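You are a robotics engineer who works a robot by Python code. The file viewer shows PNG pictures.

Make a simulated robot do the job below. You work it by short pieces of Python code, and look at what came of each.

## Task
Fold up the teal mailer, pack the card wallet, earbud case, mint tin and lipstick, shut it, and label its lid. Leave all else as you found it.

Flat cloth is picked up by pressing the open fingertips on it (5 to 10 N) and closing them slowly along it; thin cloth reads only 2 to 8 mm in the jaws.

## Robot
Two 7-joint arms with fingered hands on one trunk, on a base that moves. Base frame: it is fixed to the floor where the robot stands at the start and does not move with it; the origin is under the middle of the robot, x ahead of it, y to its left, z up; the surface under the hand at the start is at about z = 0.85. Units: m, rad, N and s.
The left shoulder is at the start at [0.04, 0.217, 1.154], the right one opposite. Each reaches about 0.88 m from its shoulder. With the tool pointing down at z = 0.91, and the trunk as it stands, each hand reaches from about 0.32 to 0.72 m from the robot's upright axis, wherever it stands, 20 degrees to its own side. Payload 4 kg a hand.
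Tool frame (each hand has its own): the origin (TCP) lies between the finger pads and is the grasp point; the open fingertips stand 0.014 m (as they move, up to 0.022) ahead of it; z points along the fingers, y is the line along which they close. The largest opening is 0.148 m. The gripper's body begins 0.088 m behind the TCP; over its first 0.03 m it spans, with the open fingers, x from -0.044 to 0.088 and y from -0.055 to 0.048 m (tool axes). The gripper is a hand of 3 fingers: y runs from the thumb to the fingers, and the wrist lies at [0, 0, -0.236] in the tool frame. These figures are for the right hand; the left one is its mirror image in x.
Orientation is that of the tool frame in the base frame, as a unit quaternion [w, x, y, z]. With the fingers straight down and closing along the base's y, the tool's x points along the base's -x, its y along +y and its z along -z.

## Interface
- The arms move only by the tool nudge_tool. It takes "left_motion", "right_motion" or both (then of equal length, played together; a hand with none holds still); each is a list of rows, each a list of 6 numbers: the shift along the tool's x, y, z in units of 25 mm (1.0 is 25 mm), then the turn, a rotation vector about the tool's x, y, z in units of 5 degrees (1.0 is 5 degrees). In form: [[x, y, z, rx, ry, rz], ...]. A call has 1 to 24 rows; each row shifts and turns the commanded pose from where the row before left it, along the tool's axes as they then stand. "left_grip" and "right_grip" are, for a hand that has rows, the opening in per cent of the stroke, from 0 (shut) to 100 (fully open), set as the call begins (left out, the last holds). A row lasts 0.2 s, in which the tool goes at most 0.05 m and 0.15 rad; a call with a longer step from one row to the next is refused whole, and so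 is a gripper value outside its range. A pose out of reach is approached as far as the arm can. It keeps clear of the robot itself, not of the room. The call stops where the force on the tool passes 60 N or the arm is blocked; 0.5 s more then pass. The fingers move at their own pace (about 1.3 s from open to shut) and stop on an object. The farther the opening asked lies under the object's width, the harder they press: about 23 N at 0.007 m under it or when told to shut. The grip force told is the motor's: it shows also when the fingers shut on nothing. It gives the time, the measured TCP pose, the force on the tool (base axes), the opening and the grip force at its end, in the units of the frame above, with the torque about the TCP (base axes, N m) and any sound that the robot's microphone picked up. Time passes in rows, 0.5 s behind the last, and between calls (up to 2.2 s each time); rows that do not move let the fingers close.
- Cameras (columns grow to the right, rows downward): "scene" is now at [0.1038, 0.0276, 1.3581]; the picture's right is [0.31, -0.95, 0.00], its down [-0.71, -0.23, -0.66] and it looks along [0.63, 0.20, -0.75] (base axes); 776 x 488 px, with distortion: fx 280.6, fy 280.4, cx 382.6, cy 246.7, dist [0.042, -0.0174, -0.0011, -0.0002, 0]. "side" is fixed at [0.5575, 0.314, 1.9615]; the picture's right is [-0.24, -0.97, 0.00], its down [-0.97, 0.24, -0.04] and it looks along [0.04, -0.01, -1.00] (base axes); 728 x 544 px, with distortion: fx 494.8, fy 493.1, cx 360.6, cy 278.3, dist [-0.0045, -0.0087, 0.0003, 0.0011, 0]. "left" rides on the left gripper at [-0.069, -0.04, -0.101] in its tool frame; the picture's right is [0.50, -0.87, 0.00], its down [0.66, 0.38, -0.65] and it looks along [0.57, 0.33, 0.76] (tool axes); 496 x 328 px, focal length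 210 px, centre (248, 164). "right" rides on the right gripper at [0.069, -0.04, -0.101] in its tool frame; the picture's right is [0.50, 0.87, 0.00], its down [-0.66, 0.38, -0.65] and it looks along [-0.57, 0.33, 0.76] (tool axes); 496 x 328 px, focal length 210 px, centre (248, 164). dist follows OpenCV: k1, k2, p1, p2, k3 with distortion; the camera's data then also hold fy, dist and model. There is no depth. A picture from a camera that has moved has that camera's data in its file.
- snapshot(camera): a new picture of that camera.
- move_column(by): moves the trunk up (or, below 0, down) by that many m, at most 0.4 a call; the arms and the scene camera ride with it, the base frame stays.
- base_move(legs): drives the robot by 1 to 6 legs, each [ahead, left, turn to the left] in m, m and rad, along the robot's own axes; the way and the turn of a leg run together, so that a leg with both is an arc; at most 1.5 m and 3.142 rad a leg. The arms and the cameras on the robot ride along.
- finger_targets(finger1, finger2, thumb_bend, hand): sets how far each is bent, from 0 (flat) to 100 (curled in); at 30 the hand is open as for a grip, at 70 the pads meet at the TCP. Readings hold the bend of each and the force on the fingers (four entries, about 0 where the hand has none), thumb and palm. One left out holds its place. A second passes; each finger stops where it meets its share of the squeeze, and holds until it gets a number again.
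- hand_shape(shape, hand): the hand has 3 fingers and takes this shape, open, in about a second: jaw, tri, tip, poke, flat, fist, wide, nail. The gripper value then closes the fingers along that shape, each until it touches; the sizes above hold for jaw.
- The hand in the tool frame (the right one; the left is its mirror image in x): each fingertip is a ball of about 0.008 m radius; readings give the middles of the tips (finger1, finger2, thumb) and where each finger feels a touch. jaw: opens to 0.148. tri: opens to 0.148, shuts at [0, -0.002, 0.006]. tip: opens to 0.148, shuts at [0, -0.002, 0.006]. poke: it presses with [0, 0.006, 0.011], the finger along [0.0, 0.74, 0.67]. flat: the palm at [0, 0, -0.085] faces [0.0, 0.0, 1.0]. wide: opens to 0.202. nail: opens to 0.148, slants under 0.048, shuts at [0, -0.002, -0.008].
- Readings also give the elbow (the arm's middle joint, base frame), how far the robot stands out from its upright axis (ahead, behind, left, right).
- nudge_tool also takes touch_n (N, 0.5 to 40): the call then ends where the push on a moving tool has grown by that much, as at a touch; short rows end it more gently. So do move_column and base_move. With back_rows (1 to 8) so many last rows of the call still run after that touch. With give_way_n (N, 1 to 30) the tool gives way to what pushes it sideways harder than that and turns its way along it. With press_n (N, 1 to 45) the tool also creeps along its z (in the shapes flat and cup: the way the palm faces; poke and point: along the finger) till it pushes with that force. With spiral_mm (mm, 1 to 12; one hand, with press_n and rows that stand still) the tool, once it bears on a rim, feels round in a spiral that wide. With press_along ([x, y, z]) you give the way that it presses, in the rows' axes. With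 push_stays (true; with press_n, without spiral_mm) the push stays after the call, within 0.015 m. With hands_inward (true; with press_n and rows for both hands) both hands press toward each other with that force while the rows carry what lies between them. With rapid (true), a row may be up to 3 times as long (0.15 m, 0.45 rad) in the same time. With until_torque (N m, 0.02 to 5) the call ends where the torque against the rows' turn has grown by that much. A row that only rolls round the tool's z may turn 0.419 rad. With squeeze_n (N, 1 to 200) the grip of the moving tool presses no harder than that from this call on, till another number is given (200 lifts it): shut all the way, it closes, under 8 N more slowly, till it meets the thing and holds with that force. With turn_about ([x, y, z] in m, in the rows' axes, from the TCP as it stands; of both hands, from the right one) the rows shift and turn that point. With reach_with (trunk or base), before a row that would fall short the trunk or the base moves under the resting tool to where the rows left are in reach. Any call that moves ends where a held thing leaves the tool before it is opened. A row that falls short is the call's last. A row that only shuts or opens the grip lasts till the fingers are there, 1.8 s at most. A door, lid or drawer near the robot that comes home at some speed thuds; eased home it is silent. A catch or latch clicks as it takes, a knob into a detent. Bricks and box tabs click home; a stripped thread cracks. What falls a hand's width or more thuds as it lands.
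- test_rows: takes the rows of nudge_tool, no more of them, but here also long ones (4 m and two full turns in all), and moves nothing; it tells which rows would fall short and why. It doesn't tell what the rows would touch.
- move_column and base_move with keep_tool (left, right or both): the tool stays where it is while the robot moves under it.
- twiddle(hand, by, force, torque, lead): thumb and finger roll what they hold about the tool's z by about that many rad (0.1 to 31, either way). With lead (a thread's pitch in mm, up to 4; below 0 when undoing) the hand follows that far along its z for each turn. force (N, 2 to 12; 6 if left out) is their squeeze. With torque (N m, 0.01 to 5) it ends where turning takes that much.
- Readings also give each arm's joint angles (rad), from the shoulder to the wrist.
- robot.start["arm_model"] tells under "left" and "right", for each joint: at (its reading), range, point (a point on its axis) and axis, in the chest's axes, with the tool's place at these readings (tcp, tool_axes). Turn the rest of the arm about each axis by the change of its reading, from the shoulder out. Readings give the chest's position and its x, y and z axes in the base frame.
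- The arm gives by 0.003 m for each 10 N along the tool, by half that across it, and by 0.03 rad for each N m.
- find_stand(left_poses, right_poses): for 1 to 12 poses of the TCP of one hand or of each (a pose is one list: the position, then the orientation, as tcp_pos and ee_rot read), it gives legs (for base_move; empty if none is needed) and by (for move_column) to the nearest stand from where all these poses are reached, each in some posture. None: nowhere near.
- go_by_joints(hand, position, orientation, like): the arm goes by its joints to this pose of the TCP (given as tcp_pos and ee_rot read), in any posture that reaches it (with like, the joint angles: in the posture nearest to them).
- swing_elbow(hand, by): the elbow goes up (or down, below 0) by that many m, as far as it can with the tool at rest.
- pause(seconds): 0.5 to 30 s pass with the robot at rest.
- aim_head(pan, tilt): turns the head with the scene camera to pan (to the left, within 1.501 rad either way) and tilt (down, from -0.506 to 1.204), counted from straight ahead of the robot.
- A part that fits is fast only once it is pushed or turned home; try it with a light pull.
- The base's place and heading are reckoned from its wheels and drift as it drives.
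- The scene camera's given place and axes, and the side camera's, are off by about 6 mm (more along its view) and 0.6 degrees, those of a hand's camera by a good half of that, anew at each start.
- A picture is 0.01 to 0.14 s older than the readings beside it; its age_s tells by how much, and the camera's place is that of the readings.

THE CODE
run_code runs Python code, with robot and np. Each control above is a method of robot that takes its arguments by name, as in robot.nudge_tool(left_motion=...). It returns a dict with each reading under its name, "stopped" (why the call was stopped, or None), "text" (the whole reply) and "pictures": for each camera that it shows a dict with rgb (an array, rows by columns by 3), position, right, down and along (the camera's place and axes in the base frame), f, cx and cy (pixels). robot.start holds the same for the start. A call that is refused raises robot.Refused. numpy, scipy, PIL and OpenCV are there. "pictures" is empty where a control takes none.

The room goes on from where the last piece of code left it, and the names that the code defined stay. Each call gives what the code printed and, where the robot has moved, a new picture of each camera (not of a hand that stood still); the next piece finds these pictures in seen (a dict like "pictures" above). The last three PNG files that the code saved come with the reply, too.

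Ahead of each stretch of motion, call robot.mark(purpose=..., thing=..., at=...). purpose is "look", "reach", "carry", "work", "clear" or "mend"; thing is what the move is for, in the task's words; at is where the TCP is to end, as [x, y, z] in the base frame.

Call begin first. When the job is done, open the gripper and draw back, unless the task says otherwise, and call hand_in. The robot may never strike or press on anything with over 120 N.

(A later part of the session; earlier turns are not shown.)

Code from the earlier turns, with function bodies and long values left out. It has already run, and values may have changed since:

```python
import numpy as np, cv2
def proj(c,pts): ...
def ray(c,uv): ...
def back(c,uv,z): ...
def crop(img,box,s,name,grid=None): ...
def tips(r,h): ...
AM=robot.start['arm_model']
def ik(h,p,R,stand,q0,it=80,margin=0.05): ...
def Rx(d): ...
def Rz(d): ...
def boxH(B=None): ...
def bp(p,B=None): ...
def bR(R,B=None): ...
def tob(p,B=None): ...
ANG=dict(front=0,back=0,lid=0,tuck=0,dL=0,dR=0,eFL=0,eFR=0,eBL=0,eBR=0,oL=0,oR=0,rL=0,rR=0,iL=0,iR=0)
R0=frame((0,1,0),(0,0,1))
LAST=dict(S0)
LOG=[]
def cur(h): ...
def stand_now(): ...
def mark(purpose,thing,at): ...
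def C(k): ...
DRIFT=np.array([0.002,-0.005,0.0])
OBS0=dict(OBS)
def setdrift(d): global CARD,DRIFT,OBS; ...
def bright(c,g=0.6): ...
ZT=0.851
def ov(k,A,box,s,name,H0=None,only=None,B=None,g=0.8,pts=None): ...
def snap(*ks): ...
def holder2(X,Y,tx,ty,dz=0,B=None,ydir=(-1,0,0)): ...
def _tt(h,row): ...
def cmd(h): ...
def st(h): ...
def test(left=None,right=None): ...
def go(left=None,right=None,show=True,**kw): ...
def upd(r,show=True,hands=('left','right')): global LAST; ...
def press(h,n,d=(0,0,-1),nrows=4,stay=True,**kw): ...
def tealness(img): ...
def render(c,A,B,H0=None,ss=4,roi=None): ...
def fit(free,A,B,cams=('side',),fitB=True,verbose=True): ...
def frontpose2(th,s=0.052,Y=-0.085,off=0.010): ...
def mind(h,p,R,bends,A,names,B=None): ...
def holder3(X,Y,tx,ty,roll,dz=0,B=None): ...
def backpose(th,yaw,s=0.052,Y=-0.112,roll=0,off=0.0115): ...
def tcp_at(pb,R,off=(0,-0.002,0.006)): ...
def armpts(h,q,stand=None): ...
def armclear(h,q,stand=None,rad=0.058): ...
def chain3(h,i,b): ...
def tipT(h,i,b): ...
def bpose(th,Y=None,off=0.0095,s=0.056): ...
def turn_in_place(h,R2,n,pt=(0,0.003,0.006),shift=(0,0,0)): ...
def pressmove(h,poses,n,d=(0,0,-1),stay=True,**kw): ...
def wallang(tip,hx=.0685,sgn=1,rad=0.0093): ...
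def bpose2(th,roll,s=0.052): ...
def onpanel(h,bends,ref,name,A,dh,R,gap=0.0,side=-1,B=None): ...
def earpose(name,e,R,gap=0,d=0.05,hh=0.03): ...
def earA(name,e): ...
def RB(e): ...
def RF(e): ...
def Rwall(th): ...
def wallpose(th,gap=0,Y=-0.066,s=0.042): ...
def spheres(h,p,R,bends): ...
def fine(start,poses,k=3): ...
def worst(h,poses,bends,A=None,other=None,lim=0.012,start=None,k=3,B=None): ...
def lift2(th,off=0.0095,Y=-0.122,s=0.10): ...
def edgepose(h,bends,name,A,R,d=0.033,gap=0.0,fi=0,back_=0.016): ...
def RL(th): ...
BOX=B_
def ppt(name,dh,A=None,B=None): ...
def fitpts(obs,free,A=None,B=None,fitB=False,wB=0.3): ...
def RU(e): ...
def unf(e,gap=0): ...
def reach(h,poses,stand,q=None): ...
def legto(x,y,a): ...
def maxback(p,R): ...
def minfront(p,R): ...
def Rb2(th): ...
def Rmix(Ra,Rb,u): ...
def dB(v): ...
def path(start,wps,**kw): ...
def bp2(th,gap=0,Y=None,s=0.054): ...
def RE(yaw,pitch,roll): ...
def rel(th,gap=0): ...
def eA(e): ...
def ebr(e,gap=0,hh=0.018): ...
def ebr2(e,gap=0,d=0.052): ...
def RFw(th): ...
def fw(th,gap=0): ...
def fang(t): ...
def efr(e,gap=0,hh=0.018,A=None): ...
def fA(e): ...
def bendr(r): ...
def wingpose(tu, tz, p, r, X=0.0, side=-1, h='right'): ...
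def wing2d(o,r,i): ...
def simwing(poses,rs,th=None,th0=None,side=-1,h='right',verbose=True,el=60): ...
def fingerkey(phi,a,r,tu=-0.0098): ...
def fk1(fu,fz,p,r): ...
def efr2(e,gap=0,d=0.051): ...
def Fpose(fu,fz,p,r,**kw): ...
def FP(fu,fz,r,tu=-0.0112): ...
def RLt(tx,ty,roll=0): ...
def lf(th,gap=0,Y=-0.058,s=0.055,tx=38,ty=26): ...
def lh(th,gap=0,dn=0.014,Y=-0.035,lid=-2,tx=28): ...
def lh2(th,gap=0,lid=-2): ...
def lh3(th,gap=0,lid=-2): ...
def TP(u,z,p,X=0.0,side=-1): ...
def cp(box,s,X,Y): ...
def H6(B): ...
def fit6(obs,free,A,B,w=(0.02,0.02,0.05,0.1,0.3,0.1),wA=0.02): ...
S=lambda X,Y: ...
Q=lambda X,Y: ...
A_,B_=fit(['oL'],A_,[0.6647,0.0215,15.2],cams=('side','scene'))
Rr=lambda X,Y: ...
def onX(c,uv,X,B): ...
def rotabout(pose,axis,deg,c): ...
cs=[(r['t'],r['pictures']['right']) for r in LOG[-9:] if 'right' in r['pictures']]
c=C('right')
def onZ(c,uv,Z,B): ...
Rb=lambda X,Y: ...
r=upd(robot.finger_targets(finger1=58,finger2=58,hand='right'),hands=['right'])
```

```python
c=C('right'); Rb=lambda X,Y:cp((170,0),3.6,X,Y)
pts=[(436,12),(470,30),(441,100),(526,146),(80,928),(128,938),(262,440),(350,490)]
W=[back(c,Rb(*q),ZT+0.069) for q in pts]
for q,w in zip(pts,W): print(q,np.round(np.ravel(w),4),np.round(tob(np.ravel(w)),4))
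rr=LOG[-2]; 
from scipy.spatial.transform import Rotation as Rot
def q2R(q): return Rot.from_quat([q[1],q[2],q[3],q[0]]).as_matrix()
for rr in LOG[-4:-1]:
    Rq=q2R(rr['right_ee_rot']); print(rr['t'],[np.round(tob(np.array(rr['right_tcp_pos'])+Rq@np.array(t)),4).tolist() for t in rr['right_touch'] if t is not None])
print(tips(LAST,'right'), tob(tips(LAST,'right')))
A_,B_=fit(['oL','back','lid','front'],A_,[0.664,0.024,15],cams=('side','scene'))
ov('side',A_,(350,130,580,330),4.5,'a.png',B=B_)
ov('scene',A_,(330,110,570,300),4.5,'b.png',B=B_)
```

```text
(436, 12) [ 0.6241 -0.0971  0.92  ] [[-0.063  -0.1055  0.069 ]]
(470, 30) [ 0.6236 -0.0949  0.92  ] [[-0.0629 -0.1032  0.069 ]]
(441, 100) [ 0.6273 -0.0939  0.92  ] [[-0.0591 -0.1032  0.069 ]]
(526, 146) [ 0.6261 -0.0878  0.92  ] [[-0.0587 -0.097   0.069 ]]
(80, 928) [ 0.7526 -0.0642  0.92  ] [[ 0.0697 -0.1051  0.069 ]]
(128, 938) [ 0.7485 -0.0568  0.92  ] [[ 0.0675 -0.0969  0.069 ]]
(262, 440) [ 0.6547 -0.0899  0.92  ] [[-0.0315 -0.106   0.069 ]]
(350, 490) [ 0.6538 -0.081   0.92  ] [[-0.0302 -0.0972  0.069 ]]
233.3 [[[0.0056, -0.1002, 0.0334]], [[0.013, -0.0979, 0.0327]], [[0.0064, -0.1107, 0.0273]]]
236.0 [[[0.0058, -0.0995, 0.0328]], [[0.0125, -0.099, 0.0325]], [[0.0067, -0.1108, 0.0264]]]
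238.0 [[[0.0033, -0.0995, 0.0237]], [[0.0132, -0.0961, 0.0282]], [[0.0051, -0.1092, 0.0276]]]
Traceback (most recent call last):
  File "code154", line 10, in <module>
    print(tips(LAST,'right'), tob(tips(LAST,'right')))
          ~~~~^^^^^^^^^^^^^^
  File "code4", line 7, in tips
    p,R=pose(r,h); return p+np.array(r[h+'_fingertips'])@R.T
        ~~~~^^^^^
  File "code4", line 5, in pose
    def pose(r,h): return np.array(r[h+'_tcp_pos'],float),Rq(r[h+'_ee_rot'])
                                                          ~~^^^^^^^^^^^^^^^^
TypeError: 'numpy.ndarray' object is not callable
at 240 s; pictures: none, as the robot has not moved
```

```python
Rq=q2R
import types,builtins,dis
used={}
def names(co):
    s={i.argval for i in dis.get_instructions(co) if i.opname=='LOAD_GLOBAL'}
    for k in co.co_consts:
        if isinstance(k,types.CodeType): s|=names(k)
    return s
for n,f in list(globals().items()):
    if isinstance(f,types.FunctionType) and f.__globals__ is globals():
        for g in names(f.__code__): used.setdefault(g,[]).append(n)
print(sorted(g for g in used if not hasattr(builtins,g)))
print({g:used[g] for g in ('S','Q','W','Rb','Rr','ax','c0','P','obs','pts','c','p','R','r','t1','t2','cp','Rot','odd','tgt','X','Z','q','w','d') if g in used})
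print(tob(tips(LAST,'right')))
A_,B_=fit(['oL','back','lid','front'],A_,[0.664,0.024,15],cams=('side','scene'))
ov('side',A_,(350,130,580,330),4.5,'a.png',B=B_)
ov('scene',A_,(330,110,570,300),4.5,'b.png',B=B_)
```

```text
['AM', 'ANG', 'BC', 'BH', 'BL', 'BOX', 'BR', 'BT', 'C', 'CARD', 'CARD0', 'CX', 'DH', 'DRIFT', 'Fpose', 'G', 'H6', 'Hm', 'Image', 'ImageDraw', 'KF', 'KT', 'LAST', 'LOG', 'M', 'OBS', 'OBS0', 'P0', 'PchipInterpolator', 'R', 'R0', 'RAD', 'RE', 'RFw', 'RLt', 'RP', 'RU', 'Rb2', 'Rc', 'Rf', 'Rmix', 'Rot', 'Rq', 'Rx', 'Ry', 'Rz', 'Slerp', 'TH', 'ZT', '_CC', '_path0', '_sph0', '_tt', 'armpts', 'ast', 'at', 'bR', 'back', 'bendr', 'boxH', 'bp', 'bright', 'cam', 'camK', 'camR', 'chain3', 'chest', 'clear', 'cmd', 'corr', 'cp', 'cr', 'crop', 'cur', 'cv2', 'dbox', 'dense', 'dis', 'dpoly', 'eA', 'earA', 'fA', 'fchain', 'fine', 'fk', 'fk1', 'frame', 'go', 'ik', 'least_squares', 'lh', 'mind', 'minimize', 'names', 'np', 'onpanel', 'ortho', 'overlay', 'p', 'panels', 'pin', 'polys', 'pose', 'ppt', 'proj', 'ray', 're', 'ref', 'refc', 'render', 'robot', 'rows', 'seen', 'skew_log', 'spheres', 'st', 'stand_now', 'tealness', 'tipT', 'tipobs_scene', 'tipobs_side', 'tob', 'types', 'unit', 'upd', 'wing2d', 'wingpose']
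{'p': ['infinger'], 'R': ['infinger'], 'cp': ['Rr', 'S', 'Q', 'Rb'], 'Rot': ['Rq', 'qR', 'corr', 'fk', 'skew_log', 'chest', 'Rx', 'Ry', 'Rz', 'turn_in_place', 'fine', '_path0', 'rotabout', 'q2R']}
[[-0.0153 -0.0779  0.017 ]
 [ 0.0396 -0.0878  0.019 ]
 [ 0.0053 -0.1167  0.0212]]
box [ 0.6637  0.0251 14.8015] {'front': 83.9, 'back': 90.2, 'lid': -1.5, 'tuck': 0.0, 'dL': 0.0, 'dR': 0.0, 'eFL': 0.0, 'eFR': 90.0, 'eBL': 0.0, 'eBR': 90.0, 'oL': -0.6, 'oR': 90.0, 'rL': 0.0, 'rR': 60.0, 'iL': 0.0, 'iR': 120.0}
at 240 s; pictures: a.png, b.png
```

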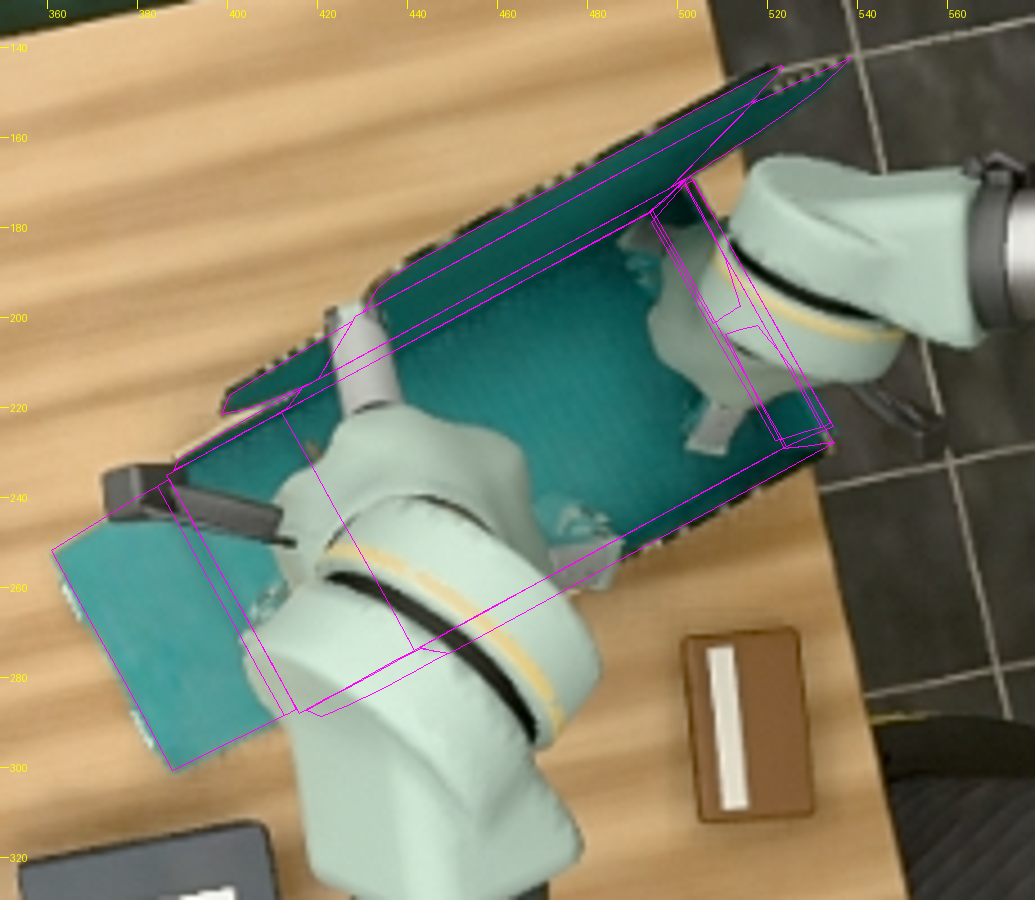

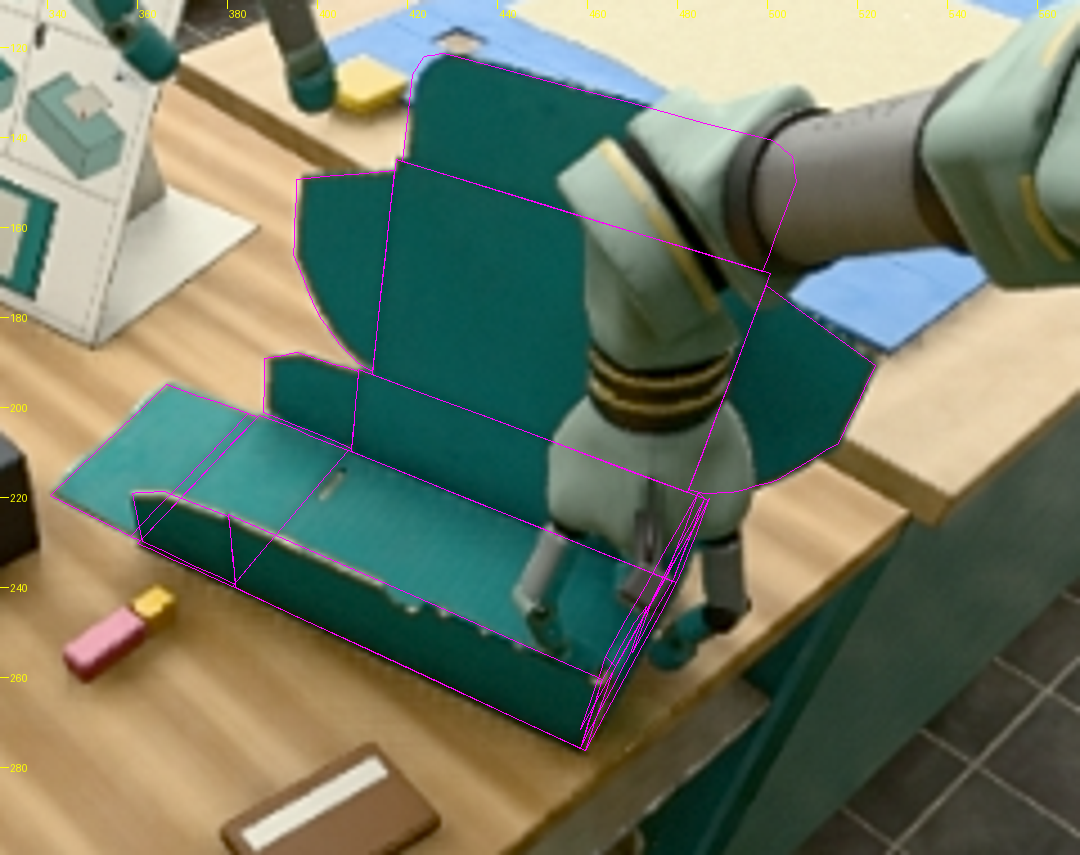

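```python
A_.update(front=86,back=87,lid=2,oL=0,rR=85,iR=95); ANG.update(A_); BOX[:]=B_
p,R=st('right'); ft=np.array(LAST['right_fingertips']); fm=(ft[0]+ft[1])/2
def rollpress(z,pitch=92,X=-0.004,Y=-0.1022,side=-1,fm=fm):
    Rr_=bR((np.eye(3) if side<0 else Rz(180))@Rx(-pitch)@R0); return bp([X,Y,z+0.008])-Rr_@fm,Rr_
e=rollpress(0.0705)
w1=(p+dB([-0.004,-0.002,0.022]),Rmix(R,e[1],0.35))
w2=(p+dB([-0.010,-0.004,0.052]),Rmix(R,e[1],0.8))
w3=rollpress(0.079)
P=path((p,R),[w1,w2,w3,e],step=0.014)
print(len(P),worst('right',P,[57,57,67],lim=0.008)); print(test(right=P))
for q in P: print(np.round(tob(q[0]+ft@q[1].T)[:,1:].ravel(),4))
```

```text
7 {'t2-oR': (-2, 0), 'f2-oR': (-1, 0), 't1-iR': (0, 0), 't1-rR': (0, 4), 't2-rR': (1, 3), 't2-eFR': (2, 0), 't2-eBR': (2, 0), 'f2-rR': (2, 2), 't0-iR': (2, 4), 't0-rR': (2, 4), 'f2-eFR': (3, 0), 'f2-eBR': (3, 0), 'f1-iR': (3, 0), 't1-oR': (4, 6), 'f1-rR': (4, 3), 't0-oR': (4, 6), 't1-eBR': (5, 0), 't2-iR': (5, 0), 'f2-iR': (6, 0), 't0-eFR': (6, 6), 'f1-eBR': (7, 0), 'f1-lid': (8, 0), 'f0-rR': (8, 3), 'f0-iR': (8, 3)}
True
[-0.0814  0.0232 -0.0907  0.0247 -0.12    0.0268]
[-0.0833  0.0377 -0.0904  0.0385 -0.1211  0.04  ]
[-0.0847  0.0525 -0.0897  0.0527 -0.1217  0.0537]
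[-0.0864  0.067  -0.0892  0.0666 -0.1224  0.067 ]
[-0.094   0.0805 -0.0952  0.0796 -0.1293  0.0795]
[-0.1022  0.0868 -0.1022  0.0857 -0.1369  0.0852]
[-0.1022  0.079  -0.1022  0.078  -0.1369  0.0775]
at 240 s; pictures: scene, side
```

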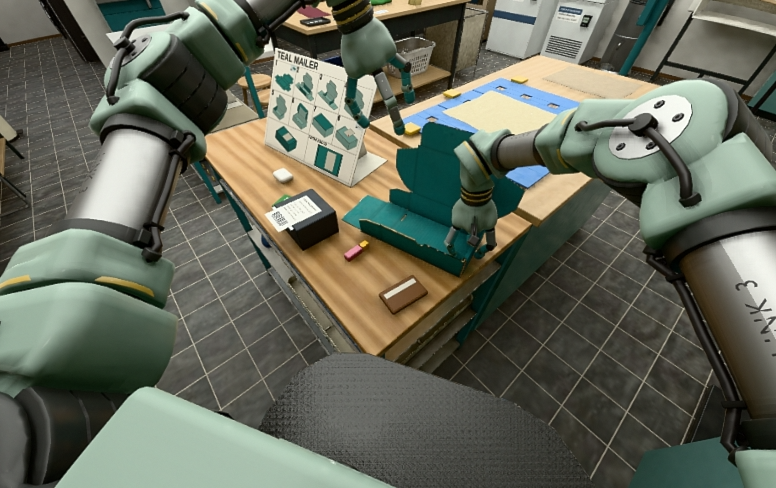

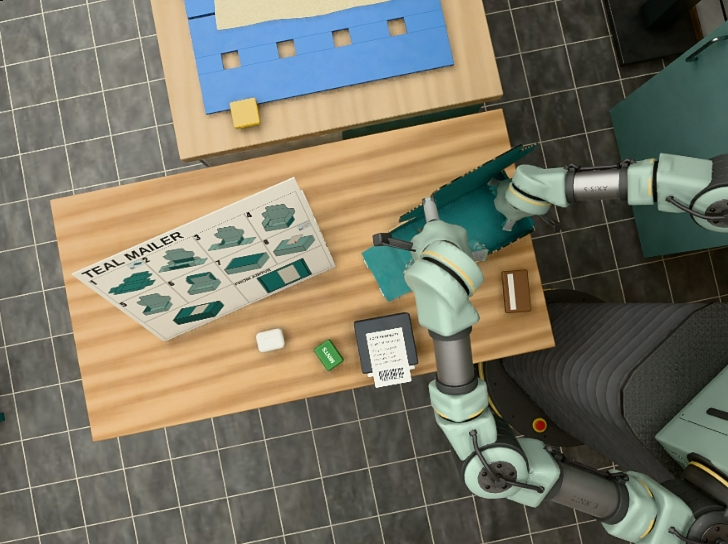

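```python
p,R=st('right'); b32=bendr(0.008+0.074*0.32); ft=np.array([tipT('right',i,b32) for i in range(3)]); fm=(ft[0]+ft[1])/2; print(b32,ft)
e=rollpress(0.0715,fm=fm)
ws=[rollpress(0.016,pitch=98,X=0.006,Y=-0.083,fm=fm),rollpress(0.05,pitch=95,X=0.0,Y=-0.083,fm=fm),rollpress(0.076,pitch=93,X=-0.004,Y=-0.087,fm=fm),rollpress(0.082,Y=-0.098,fm=fm),rollpress(0.078,fm=fm),e]
ws[0]=(ws[0][0],Rmix(R,ws[0][1],0.6))
P=path((p,R),ws,step=0.014)
print(len(P),worst('right',P,[b32]*3,lim=0.006)); ok=test(right=P); print(ok)
mark('work','teal mailer: top of the right wall',e[0])
r=go(right=P,right_grip=32,squeeze_n=200)
print(np.round(tob(tips(LAST,'right')),4))
r=press('right',18,nrows=7,stay=True)
print(np.round(tob(tips(LAST,'right')),4),r.get('right_touch'))
```

```text
57.01052631578947 [[ 0.0274  0.0158  0.0058]
 [-0.0274  0.0158  0.0058]
 [ 0.     -0.0316  0.0058]]
9 {'t1-iR': (1, 0), 't1-rR': (3, 8), 't0-rR': (3, 8), 't0-iR': (3, 8), 'f1-iR': (4, 0), 't1-oR': (4, 8), 't0-oR': (4, 8), 't1-eBR': (5, 0), 'f1-lid': (6, 0)}
True
t 242.7 stopped: None
  ( left [0.6303, 0.1494, 1.1411] F [0.9, 0.8, -0.1] )
  right p [0.6881, -0.0917, 0.936] F [0.0, 1.1, 0.0] T [0.02, 0.01, 0.02] gap 0.0477 bend [57.0, 57.0, 57.0] ff [0.0, 0.1, 0.0, 0.0, 0.1, 0.0] q [ 1.91  0.1  -2.25  1.26 -1.4   1.35  2.35]
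   right miss mm [-1.8 -1.9 -0.9] deg [-0.2  0.   0. ] elbow [0.6193, -0.3367, 1.2848]
[[-0.034  -0.1033  0.0787]
 [ 0.0211 -0.1035  0.0778]
 [-0.0063 -0.1516  0.0801]]
t 244.8 stopped: None
  >> heard: click, click
  ( left [0.6299, 0.1493, 1.1425] F [-1.2, 0.3, -0.2] )
  right p [0.6899, -0.0892, 0.9342] F [-2.3, -1.2, 18.4] T [0.23, 0.3, 0.04] gap 0.048 bend [57.0, 57.0, 57.0] ff [12.9, 6.2, 0.1, 0.0, 0.0, 0.1] q [ 1.9   0.11 -2.25  1.26 -1.4   1.34  2.35]
[[-0.0306 -0.1015  0.0775]
 [ 0.0243 -0.1017  0.0768]
 [-0.004  -0.1495  0.0778]] [[0.0262, 0.0161, 0.0149], [-0.026, 0.0161, 0.015], None]
at 245 s; pictures: scene, right, side
```

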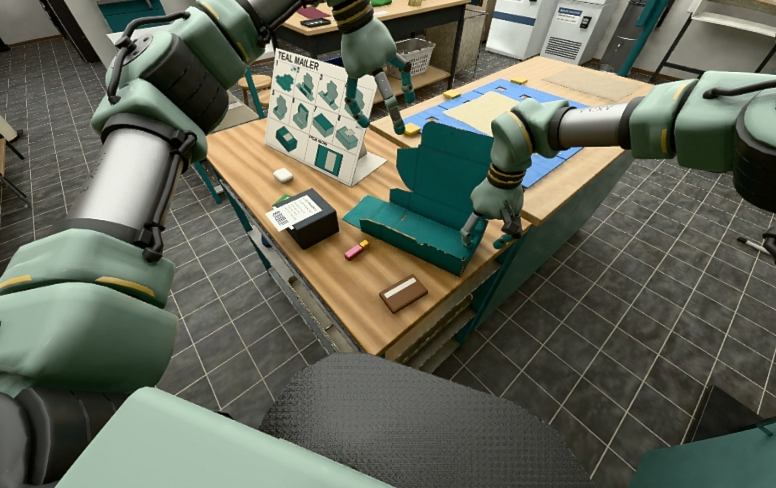

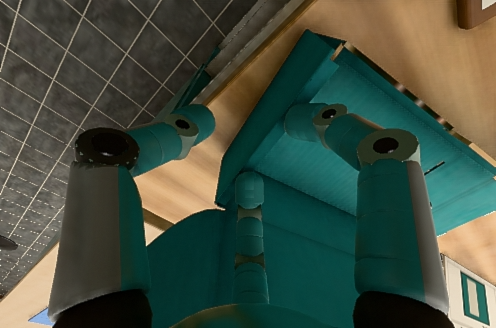

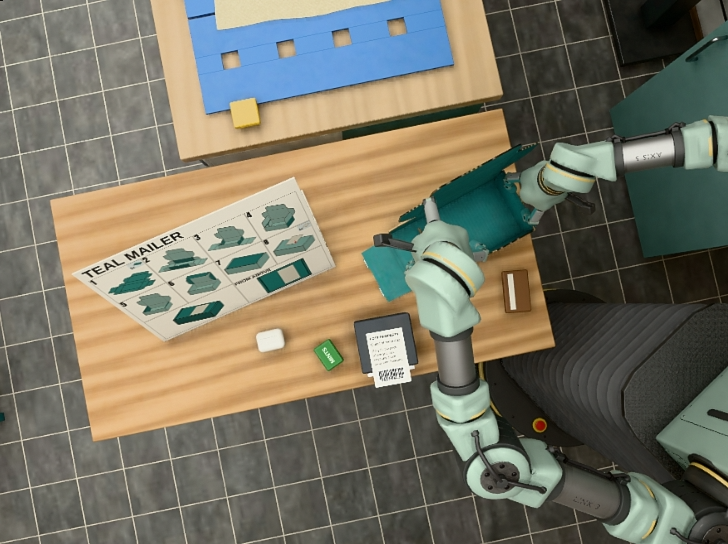

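```python
import time
A_.update(rR=90,iR=90); ANG.update(A_)
OBS0['tin']=(np.array([0.454,0.406,0.858]),(0.029,0.021,0.008),20.); OBS0['earbud']=(np.array([0.517,0.525,0.863]),(0.023,0.03,0.012),0.); setdrift(DRIFT)
def RL(yaw,pitch,roll=0): return bR(Rz(180+yaw)@Rx(-pitch)@R0@Rz(roll))
B70=[70,70,70]; refL=np.mean([tipT('left',i,70) for i in range(3)],0)
def at_(pB,R,ref=None): return bp(pB)-R@(refL if ref is None else ref),R
cand={'ear back0':at_([.082,.158,.035],RL(-5,38)),'ear back160':at_([.035,.06,.035],RL(50,45)),'ear front0':at_([-.085,.158,.035],RL(20,38)),'ear front160':at_([-.04,.06,.035],RL(-20,55)),
'wing0':at_([0,.215,.045],RL(0,20)),'wing90':at_([0,.115,.11],RL(0,20)),'wing140':at_([0,.09,.04],RL(0,80)),'wingtop':at_([0,.11,.08],RL(0,92))}
print(np.round(AM['left']['range'],2))
hold=[rollpress(0.069,fm=fm),rotabout(rollpress(0.069,fm=fm),bR(np.eye(3))[:,0],14,bp([0,-.108,0]))]
print(np.round(hold[1][1][:,2],2))
seeds=[np.array(LAST['left_joint angles']),np.array([1.2,0.6,-1.0,1.2,-1.2,1.5,0.5]),np.array([1.0,0.5,-1.5,1.2,-0.5,1.2,-1.5])]
for stand in [(0.06,0.05,0,0.027),(0.06,0.12,0,0.027),(0.06,0.12,0,-0.05),(0.06,0.05,0,-0.05),(0.06,0.18,0.1,0.0)]:
    print(stand,'right',reach('right',hold,stand)[0])
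    q=seeds[0]
    for k,(pp,RR) in cand.items():
        q,e=ik('left',pp,RR,stand,q,it=200)
        print('   ',k,round(e*1000),np.round(q,2),armclear('left',q,stand))
```

```text
[[-1.15  2.97]
 [-0.4   2.57]
 [-2.57  2.57]
 [ 0.03  2.51]
 [-2.86  2.86]
 [-2.86  2.86]
 [-3.    3.  ]]
[-0.05  0.2  -0.98]
(0.06, 0.05, 0, 0.027) right [(0, np.float64(1.01)), (0, np.float64(0.89))]
    ear back0 0 [ 1.01  0.49 -0.73  0.95 -1.91  1.61  1.41] (array([0.393, 0.42 , 1.025]), {'table': 116, 'printer': 71, 'label': 83, 'card': 5})
    ear back160 48 [ 0.81  0.38 -0.74  1.65 -2.81  1.47  2.95] (array([0.368, 0.382, 0.96 ]), {'table': 52, 'printer': -2, 'label': 4, 'card': 163})
    ear front0 0 [ 0.46  0.74 -0.59  2.15 -2.47  1.26  2.71] (array([0.248, 0.5  , 0.942]), {'table': 72, 'printer': 35, 'label': 37, 'card': 220})
    ear front160 0 [ 1.11  0.43 -1.08  1.4  -2.06  1.61  1.81] (array([0.415, 0.394, 1.044]), {'table': 135, 'printer': 72, 'label': 75, 'card': 138})
    wing0 0 [ 0.59  0.76 -0.53  1.43 -1.5   1.32  1.51] (array([0.277, 0.505, 0.968]), {'table': 63, 'printer': 80, 'label': 101, 'card': 70})
    wing90 0 [ 0.76  0.63 -0.62  1.56 -1.66  1.21  1.88] (array([0.329, 0.466, 0.977]), {'table': 72, 'printer': 57, 'label': 68, 'card': 95})
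    wing140 0 [ 1.36  0.35 -1.38  1.34 -2.28  1.78  2.24] (array([0.447, 0.363, 1.116]), {'table': 207, 'printer': 135, 'label': 135, 'card': 183})
    wingtop 0 [ 1.53  0.28 -1.53  1.27 -2.28  1.98  2.16] (array([0.459, 0.338, 1.168]), {'table': 260, 'printer': 186, 'label': 185, 'card': 214})
(0.06, 0.12, 0, 0.027) right [(0, np.float64(1.06)), (0, np.float64(0.86))]
    ear back0 0 [ 0.98  0.39 -0.71  1.03 -2.    1.54  1.57] (array([0.401, 0.456, 1.01 ]), {'table': 102, 'printer': 78, 'label': 94, 'card': 5})
    ear back160 65 [ 0.88  0.24 -0.8   1.52 -2.81  1.45  2.95] (array([0.392, 0.401, 0.969]), {'table': 61, 'printer': 12, 'label': 20, 'card': 145})
    ear front0 0 [ 0.55  0.59 -0.74  2.16 -2.68  1.34  2.85] (array([0.285, 0.522, 0.926]), {'table': 46, 'printer': 31, 'label': 36, 'card': 220})
    ear front160 0 [ 1.14  0.29 -1.13  1.33 -2.08  1.55  1.92] (array([0.432, 0.412, 1.046]), {'table': 138, 'printer': 77, 'label': 79, 'card': 136})
    wing0 0 [ 0.6   0.67 -0.58  1.54 -1.59  1.19  1.71] (array([0.29 , 0.548, 0.951]), {'table': 49, 'printer': 80, 'label': 105, 'card': 70})
    wing90 0 [ 0.79  0.52 -0.69  1.6  -1.78  1.12  2.05] (array([0.349, 0.499, 0.968]), {'table': 60, 'printer': 60, 'label': 73, 'card': 95})
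    wing140 0 [ 1.39  0.19 -1.42  1.23 -2.27  1.75  2.31] (array([0.46 , 0.374, 1.121]), {'table': 212, 'printer': 140, 'label': 139, 'card': 179})
    wingtop 0 [ 1.54  0.11 -1.55  1.13 -2.25  1.96  2.21] (array([0.467, 0.344, 1.173]), {'table': 264, 'printer': 191, 'label': 189, 'card': 211})
(0.06, 0.12, 0, -0.05) right [(0, np.float64(1.03)), (0, np.float64(0.84))]
    ear back0 0 [ 1.08  0.43 -0.71  1.14 -2.02  1.63  1.69] (array([0.412, 0.468, 0.966]), {'table': 57, 'printer': 67, 'label': 84, 'card': 6})
    ear back160 65 [ 1.04  0.25 -0.81  1.57 -2.81  1.66  2.95] (array([0.422, 0.403, 0.942]), {'table': 34, 'printer': -5, 'label': 7, 'card': 141})
    ear front0 0 [ 0.71  0.58 -0.68  2.25 -2.66  1.56  2.89] (array([0.325, 0.519, 0.881]), {'table': -13, 'printer': 16, 'label': 27, 'card': 214})
    ear front160 0 [ 1.24  0.28 -1.06  1.38 -2.11  1.71  1.95] (array([0.445, 0.411, 1.005]), {'table': 96, 'printer': 46, 'label': 53, 'card': 130})
    wing0 0 [ 0.66  0.66 -0.47  1.66 -1.72  1.31  1.9 ] (array([0.305, 0.55 , 0.889]), {'table': -3, 'printer': 80, 'label': 104, 'card': 70})
    wing90 0 [ 0.88  0.49 -0.59  1.67 -1.9   1.28  2.19] (array([0.371, 0.492, 0.913]), {'table': 5, 'printer': 46, 'label': 60, 'card': 95})
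    wing140 0 [ 1.5   0.19 -1.35  1.24 -2.27  1.91  2.25] (array([0.464, 0.373, 1.086]), {'table': 177, 'printer': 109, 'label': 111, 'card': 172})
    wingtop 0 [ 1.66  0.1  -1.51  1.1  -2.25  2.11  2.11] (array([0.465, 0.341, 1.142]), {'table': 221, 'printer': 153, 'label': 148, 'card': 206})
(0.06, 0.05, 0, -0.05) right [(0, np.float64(0.98)), (0, np.float64(0.87))]
    ear back0 0 [ 1.1   0.53 -0.73  1.06 -1.93  1.69  1.54] (array([0.401, 0.434, 0.98 ]), {'table': 71, 'printer': 53, 'label': 60, 'card': 6})
    ear back160 47 [ 0.97  0.39 -0.75  1.72 -2.81  1.68  2.95] (array([0.399, 0.385, 0.93 ]), {'table': 21, 'printer': -23, 'label': -12, 'card': 158})
    ear front0 0 [ 0.61  0.73 -0.51  2.24 -2.46  1.49  2.75] (array([0.284, 0.498, 0.889]), {'table': 21, 'printer': 18, 'label': 24, 'card': 220})
    ear front160 0 [ 1.21  0.43 -1.01  1.45 -2.08  1.77  1.85] (array([0.428, 0.394, 1.001]), {'table': 93, 'printer': 37, 'label': 44, 'card': 134})
    wing0 0 [ 0.65  0.77 -0.42  1.56 -1.61  1.42  1.7 ] (array([0.287, 0.51 , 0.906]), {'table': 15, 'printer': 79, 'label': 100, 'card': 70})
    wing90 0 [ 0.85  0.61 -0.53  1.63 -1.77  1.35  2.03] (array([0.349, 0.463, 0.922]), {'table': 14, 'printer': 38, 'label': 53, 'card': 95})
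    wing140 0 [ 1.48  0.35 -1.33  1.35 -2.28  1.94  2.18] (array([0.453, 0.363, 1.08 ]), {'table': 172, 'printer': 101, 'label': 103, 'card': 177})
    wingtop 0 [ 1.65  0.27 -1.49  1.25 -2.28  2.14  2.07] (array([0.459, 0.335, 1.137]), {'table': 218, 'printer': 150, 'label': 145, 'card': 208})
(0.06, 0.18, 0.1, 0.0) right [(0, np.float64(1.19)), (0, np.float64(0.97))]
    ear back0 0 [ 1.08  0.16 -0.76  0.93 -2.07  1.53  1.63] (array([0.405, 0.468, 1.003]), {'table': 94, 'printer': 80, 'label': 97, 'card': 6})
    ear back160 70 [ 1.03 -0.02 -0.91  1.28 -2.81  1.45  2.95] (array([0.403, 0.4  , 0.984]), {'table': 75, 'printer': 23, 'label': 30, 'card': 145})
    ear front0 0 [ 0.73  0.37 -0.91  2.09 -2.79  1.44  2.92] (array([0.315, 0.531, 0.907]), {'table': 14, 'printer': 26, 'label': 34, 'card': 220})
    ear front160 0 [ 1.24  0.01 -1.18  1.12 -2.07  1.55  1.9 ] (array([0.429, 0.41 , 1.048]), {'table': 140, 'printer': 78, 'label': 80, 'card': 136})
    wing0 0 [ 0.73  0.47 -0.69  1.54 -1.75  1.18  1.88] (array([0.304, 0.569, 0.921]), {'table': 24, 'printer': 80, 'label': 105, 'card': 70})
    wing90 0 [ 0.9   0.28 -0.78  1.52 -1.91  1.13  2.15] (array([0.362, 0.509, 0.95 ]), {'table': 42, 'printer': 58, 'label': 72, 'card': 95})
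    wing140 0 [ 1.46 -0.13 -1.45  0.92 -2.21  1.75  2.22] (array([0.442, 0.359, 1.121]), {'table': 213, 'printer': 140, 'label': 139, 'card': 186})
    wingtop 0 [ 1.61 -0.24 -1.59  0.73 -2.18  1.97  2.05] (array([0.436, 0.316, 1.168]), {'table': 256, 'printer': 185, 'label': 182, 'card': 223})
at 245 s; pictures: none, as the robot has not moved
```

```python
c=C('side')
for uv in [(553.5,346.5),(93,440),(501,109.5),(420,373.5),(300,398)]: print(uv,np.round(np.ravel(back(c,uv,ZT)),3))
crop(bright(c,0.8)['rgb'],(470,280,640,470),5,'a.png',10)
way=[stand_now()[:3],(0.07,-0.235,0.36),(0.045,-0.10,0.18),(0.05,0.05,0.0)]
pr,Rr_=st('right'); upR=(pr+dB([-0.025,-0.005,0.035]),Rr_)
pl,Rl=st('left')
for h,ps in (('right',upR),('left',(pl,Rl))):
    q=np.array(LAST[h+'_joint angles'])
    for a,b in zip(way[:-1],way[1:]):
        for t in (0.5,1):
            s=tuple(np.array(a)+t*(np.array(b)-np.array(a)))+(0.027,)
            q,e=ik(h,ps[0],ps[1],s,q); print(h,np.round(s[:3],3),round(e*1000),np.round(q,2))
```

```text
(553.5, 346.5) [ 0.352 -0.092  0.851]
(93, 440) [0.398 0.955 0.851]
(501, 109.5) [ 0.904 -0.115  0.851]
(420, 373.5) [0.366 0.213 0.851]
(300, 398) [0.377 0.486 0.851]
right [ 0.116 -0.277  0.431] 0 [ 1.93  0.13 -2.25  1.26 -1.39  1.39  2.23]
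right [ 0.07  -0.235  0.36 ] 0 [ 1.89  0.11 -2.26  1.09 -1.38  1.45  2.  ]
right [ 0.058 -0.167  0.27 ] 0 [ 1.9   0.15 -2.27  1.12 -1.4   1.44  1.91]
right [ 0.045 -0.1    0.18 ] 0 [ 1.89  0.17 -2.27  1.1  -1.4   1.44  1.79]
right [ 0.048 -0.025  0.09 ] 0 [ 1.9   0.21 -2.27  1.14 -1.41  1.43  1.7 ]
right [0.05 0.05 0.  ] 0 [ 1.9   0.24 -2.28  1.12 -1.42  1.44  1.56]
left [ 0.116 -0.277  0.431] 0 [ 1.77  0.48 -1.31  1.02 -2.09  2.01 -0.46]
left [ 0.07  -0.235  0.36 ] 0 [ 1.77  0.43 -1.31  0.96 -2.11  1.99 -0.4 ]
left [ 0.058 -0.167  0.27 ] 0 [ 1.75  0.49 -1.28  1.17 -2.15  1.98 -0.17]
left [ 0.045 -0.1    0.18 ] 0 [ 1.74  0.5  -1.26  1.3  -2.18  1.99  0.02]
left [ 0.048 -0.025  0.09 ] 0 [ 1.73  0.51 -1.24  1.45 -2.23  2.01  0.23]
left [0.05 0.05 0.  ] 0 [ 1.73  0.48 -1.23  1.53 -2.28  2.04  0.41]
at 245 s; pictures: scene, side, a.png
```

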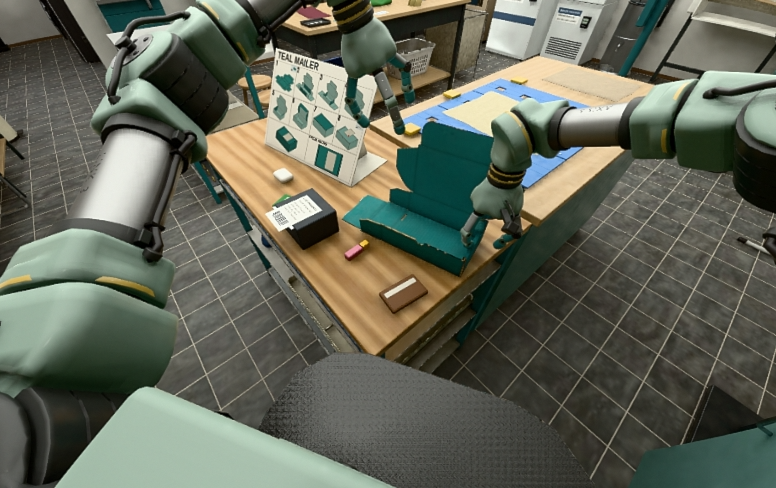

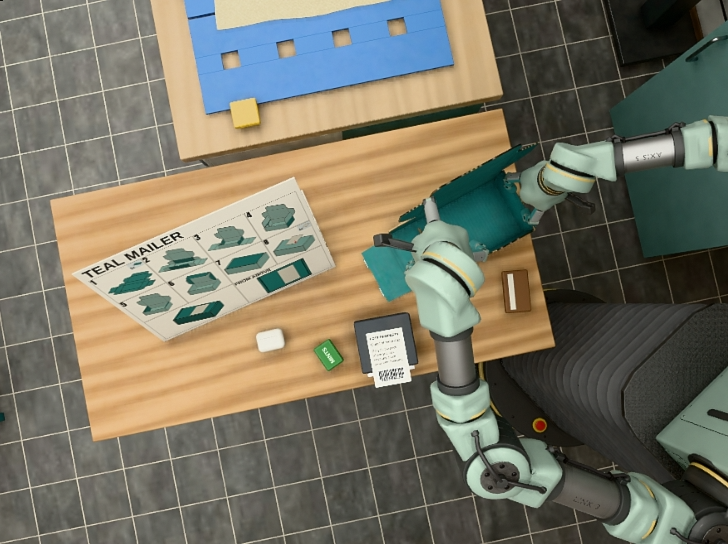

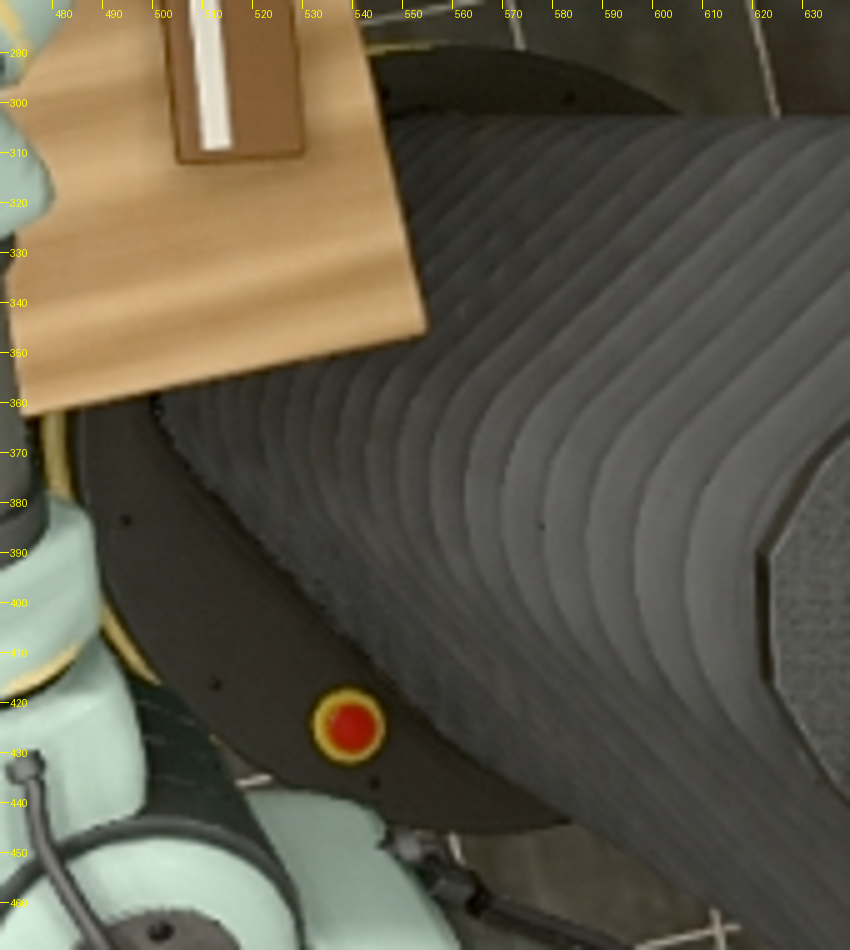

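```python
pr,Rr_=st('right'); pm=cur('right')[0]
upR=(pm+dB([-0.028,-0.004,0.035]),Rr_)
P=path((pr,Rr_),[(pm+dB([-0.003,0,0.015]),Rr_),upR],step=0.02)
mark('clear','teal mailer: right wall',upR[0])
r=go(right=P)
def legs(way):
    L=[]
    for (x0,y0,a0),(x,y,a) in zip(way[:-1],way[1:]):
        da=a-a0; d=Rz(-np.degrees(a0+da/2))[:2,:2]@np.array([x-x0,y-y0])/np.sinc(da/2/np.pi); L.append([float(d[0]),float(d[1]),float(da)])
    return L
way=[stand_now()[:3],(0.07,-0.235,0.36),(0.045,-0.10,0.18),(0.055,0.05,0.0)]
print(legs(way))
mark('reach','teal mailer: left ears',cur('left')[0])
r=upd(robot.base_move(legs=legs(way),keep_tool='both'))
print(r['robot x, y, heading'],r['chest position'],r['left_elbow'],r['right_elbow'])
```

```text
t 246.2 stopped: None
  ( left [0.6313, 0.1506, 1.1417] F [0.0, 0.8, 0.2] )
  right p [0.6657, -0.0992, 0.9695] F [0.0, 0.0, -1.1] T [-0.02, -0.02, -0.01] gap 0.0475 bend [57.0, 57.0, 57.0] ff [0.0, 0.1, 0.0, 0.0, 0.0, 0.1] q [ 1.99  0.13 -2.23  1.39 -1.4   1.36  2.42]
   right miss mm [1.8 1.  0.3] deg [ 0.1 -0.1  0. ] elbow [0.6135, -0.3495, 1.316]
[[-0.04847202724232833, 0.11570314517145408, -0.14200000000000002], [0.011930571293308915, 0.13696218100133564, -0.18], [0.02347298540874346, 0.14869478113115184, -0.18]]
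t 255.9 stopped: None
  left p [0.6283, 0.159, 1.1412] F [-0.1, 0.1, -1.0] T [-0.01, 0.03, 0.0] gap 0.0956 bend [44.0, 44.0, 44.0] ff [0.0, 0.0, 0.0, 0.1, 0.0, 0.1] q [ 1.74  0.49 -1.23  1.57 -2.26  2.03  0.44]
  right p [0.6648, -0.089, 0.9683] F [0.4, 0.3, -0.5] T [0.0, 0.03, 0.02] gap 0.0475 bend [57.0, 57.0, 57.0] ff [0.1, 0.0, 0.0, 0.1, 0.0, 0.1] q [ 1.94  0.27 -2.27  1.2  -1.44  1.44  1.6 ]
[0.0507, 0.0537, 0.011] [0.0577, 0.0546, 1.1804] [0.4148, 0.4233, 1.2476] [0.4367, -0.2295, 1.2949]
at 256 s; pictures: scene, right, left, side
```

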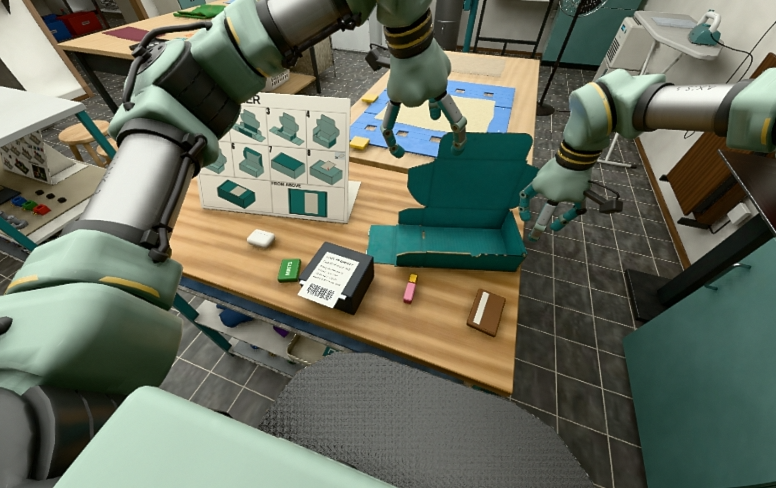

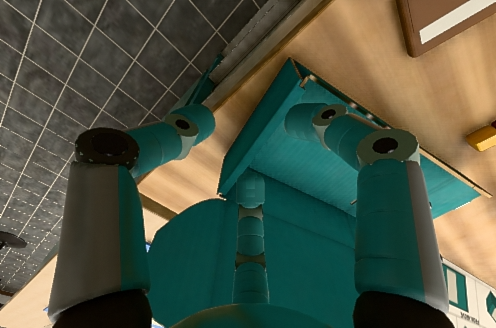

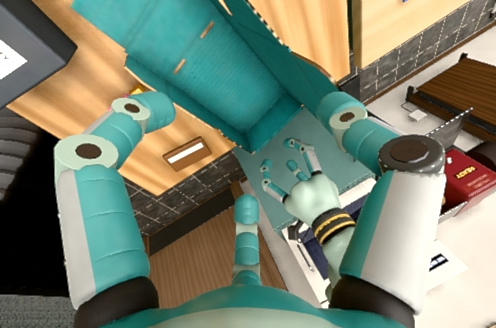

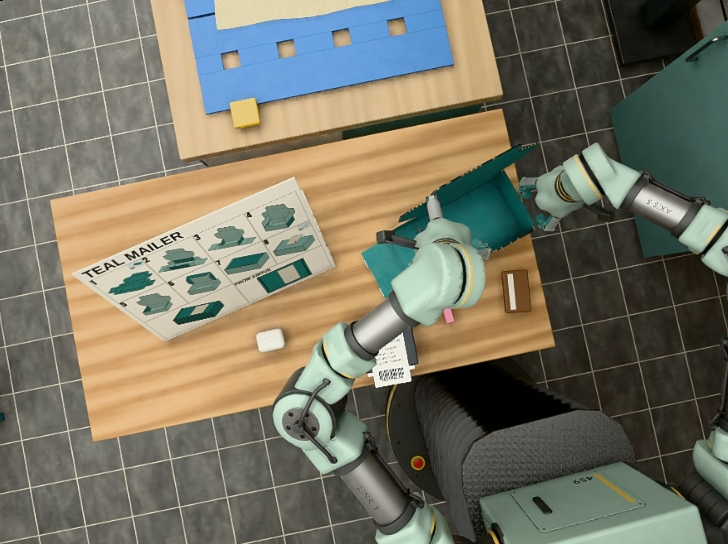

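```python
print(DRIFT)
Bs={}
for k in ('side','scene','left','right'):
    _,Bs[k]=fit([],A_,B_,cams=(k,))
```

```text
[ 0.002 -0.005  0.   ]
box [ 0.6615  0.0245 15.0808] {'front': 86.0, 'back': 87.0, 'lid': 2.0, 'tuck': 0.0, 'dL': 0.0, 'dR': 0.0, 'eFL': 0.0, 'eFR': 90.0, 'eBL': 0.0, 'eBR': 90.0, 'oL': 0.0, 'oR': 90.0, 'rL': 0.0, 'rR': 90.0, 'iL': 0.0, 'iR': 90.0}
box [ 0.6617  0.0402 15.5857] {'front': 86.0, 'back': 87.0, 'lid': 2.0, 'tuck': 0.0, 'dL': 0.0, 'dR': 0.0, 'eFL': 0.0, 'eFR': 90.0, 'eBL': 0.0, 'eBR': 90.0, 'oL': 0.0, 'oR': 90.0, 'rL': 0.0, 'rR': 90.0, 'iL': 0.0, 'iR': 90.0}
box [ 0.6592  0.0348 14.5663] {'front': 86.0, 'back': 87.0, 'lid': 2.0, 'tuck': 0.0, 'dL': 0.0, 'dR': 0.0, 'eFL': 0.0, 'eFR': 90.0, 'eBL': 0.0, 'eBR': 90.0, 'oL': 0.0, 'oR': 90.0, 'rL': 0.0, 'rR': 90.0, 'iL': 0.0, 'iR': 90.0}
box [ 0.6649  0.0407 14.6562] {'front': 86.0, 'back': 87.0, 'lid': 2.0, 'tuck': 0.0, 'dL': 0.0, 'dR': 0.0, 'eFL': 0.0, 'eFR': 90.0, 'eBL': 0.0, 'eBR': 90.0, 'oL': 0.0, 'oR': 90.0, 'rL': 0.0, 'rR': 90.0, 'iL': 0.0, 'iR': 90.0}
at 256 s; pictures: none, as the robot has not moved
```

```python
crop(bright(C('scene'),0.8)['rgb'],(230,190,560,410),3.6,'a.png',20)
crop(bright(C('side'),0.8)['rgb'],(490,140,600,360),5,'b.png',10)
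c=C('side')
print(np.round(proj(c,tips(LAST,'right')),1)); print(np.round(proj(c,tips(LAST,'left')),1))
```

```text
[[534.2 218. ]
 [520.2 194.9]
 [548.1 195.3]]
[[411.1 260.3]
 [466.7 245. ]
 [425.4 205.4]]
at 256 s; pictures: a.png, b.png
```

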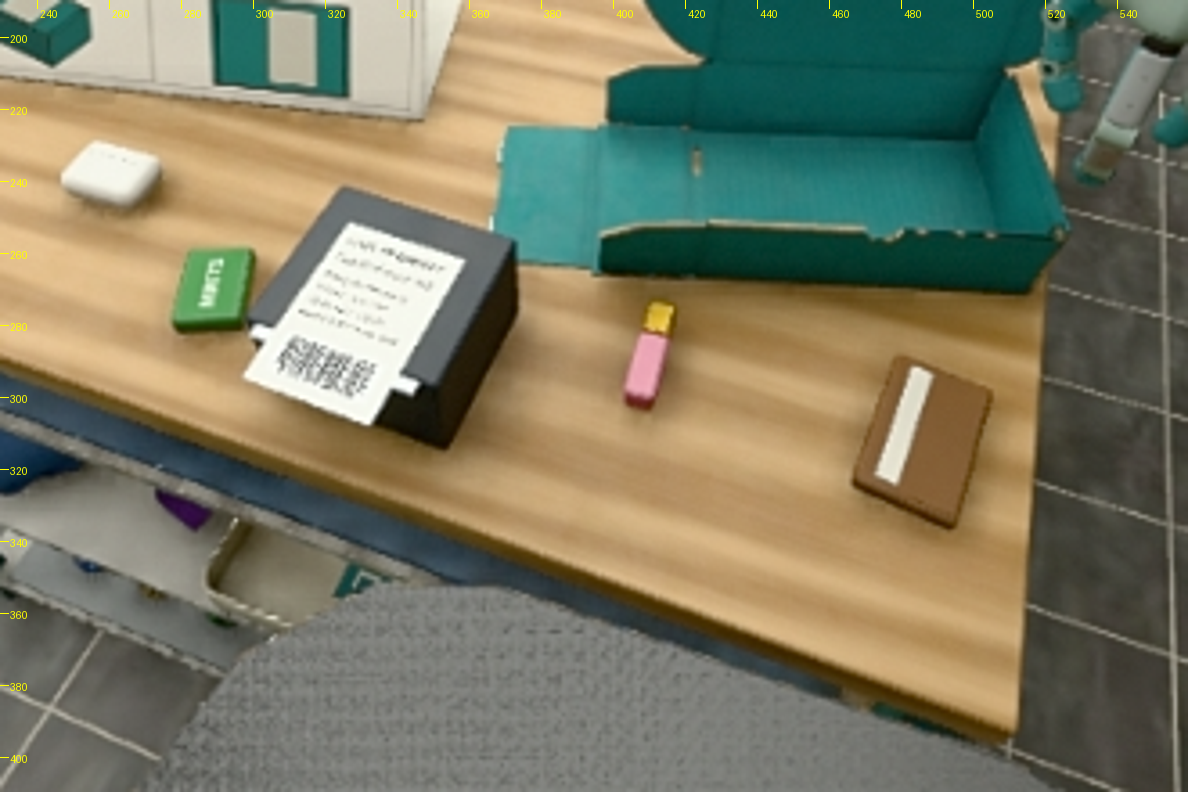

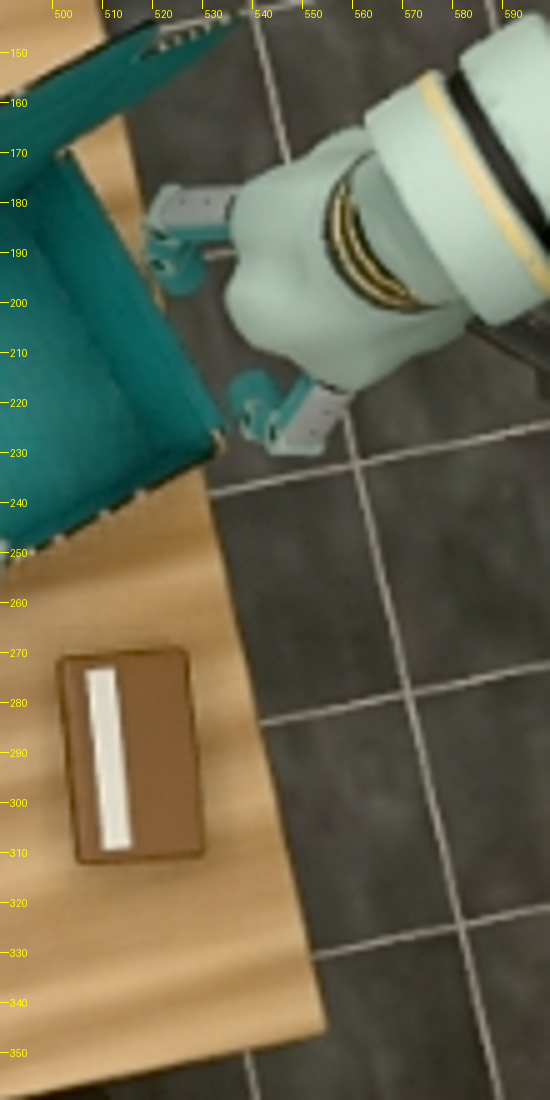

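```python
cs,cd=C('scene'),C('side'); qa=lambda X,Y:cp((230,190),3.6,X,Y); qb=lambda X,Y:cp((490,140),5,X,Y)
pairs=[(qa(1016,733),qb(327,1029),ZT),(qa(896,355),qb(57,657),ZT+.011),(qa(993,389),qb(187,646),ZT+.011),(qa(955,520),qb(206,856),ZT+.011),(qa(851,479),qb(77,863),ZT+.011)]
Ps,Pd=[],[]
for a,b,z in pairs: Ps.append(np.ravel(back(cs,a,z))[:2]); Pd.append(np.ravel(back(cd,b,z))[:2])
T=tips(LAST,'right')
for t,b in zip(T[:2],[qb(255,395),qb(181,272)]): Ps.append(t[:2]); Pd.append(np.ravel(back(cd,b,t[2]))[:2])
Ps.append(np.ravel(back(cs,qa(111,169),ZT+.024))[:2]); Pd.append(np.ravel(back(cd,(270.3,340.3),ZT+.024))[:2])
for a,b in zip(Ps,Pd): print(np.round(b,4),np.round(1000*(a-b),1))
```

```text
[ 0.3535 -0.0957] [-2.2 11.9]
[ 0.5449 -0.0172] [-5.  12.4]
[ 0.5357 -0.0749] [-1.1 14. ]
[ 0.4428 -0.0591] [ 1.7 13. ]
[ 0.4537 -0.0025] [-3.7 12. ]
[ 0.6307 -0.0933] [ 4.2 12.2]
[ 0.6871 -0.0771] [ 0.8 11.4]
[0.5189 0.5157] [-10.7   9.3]
at 256 s; pictures: none, as the robot has not moved
```

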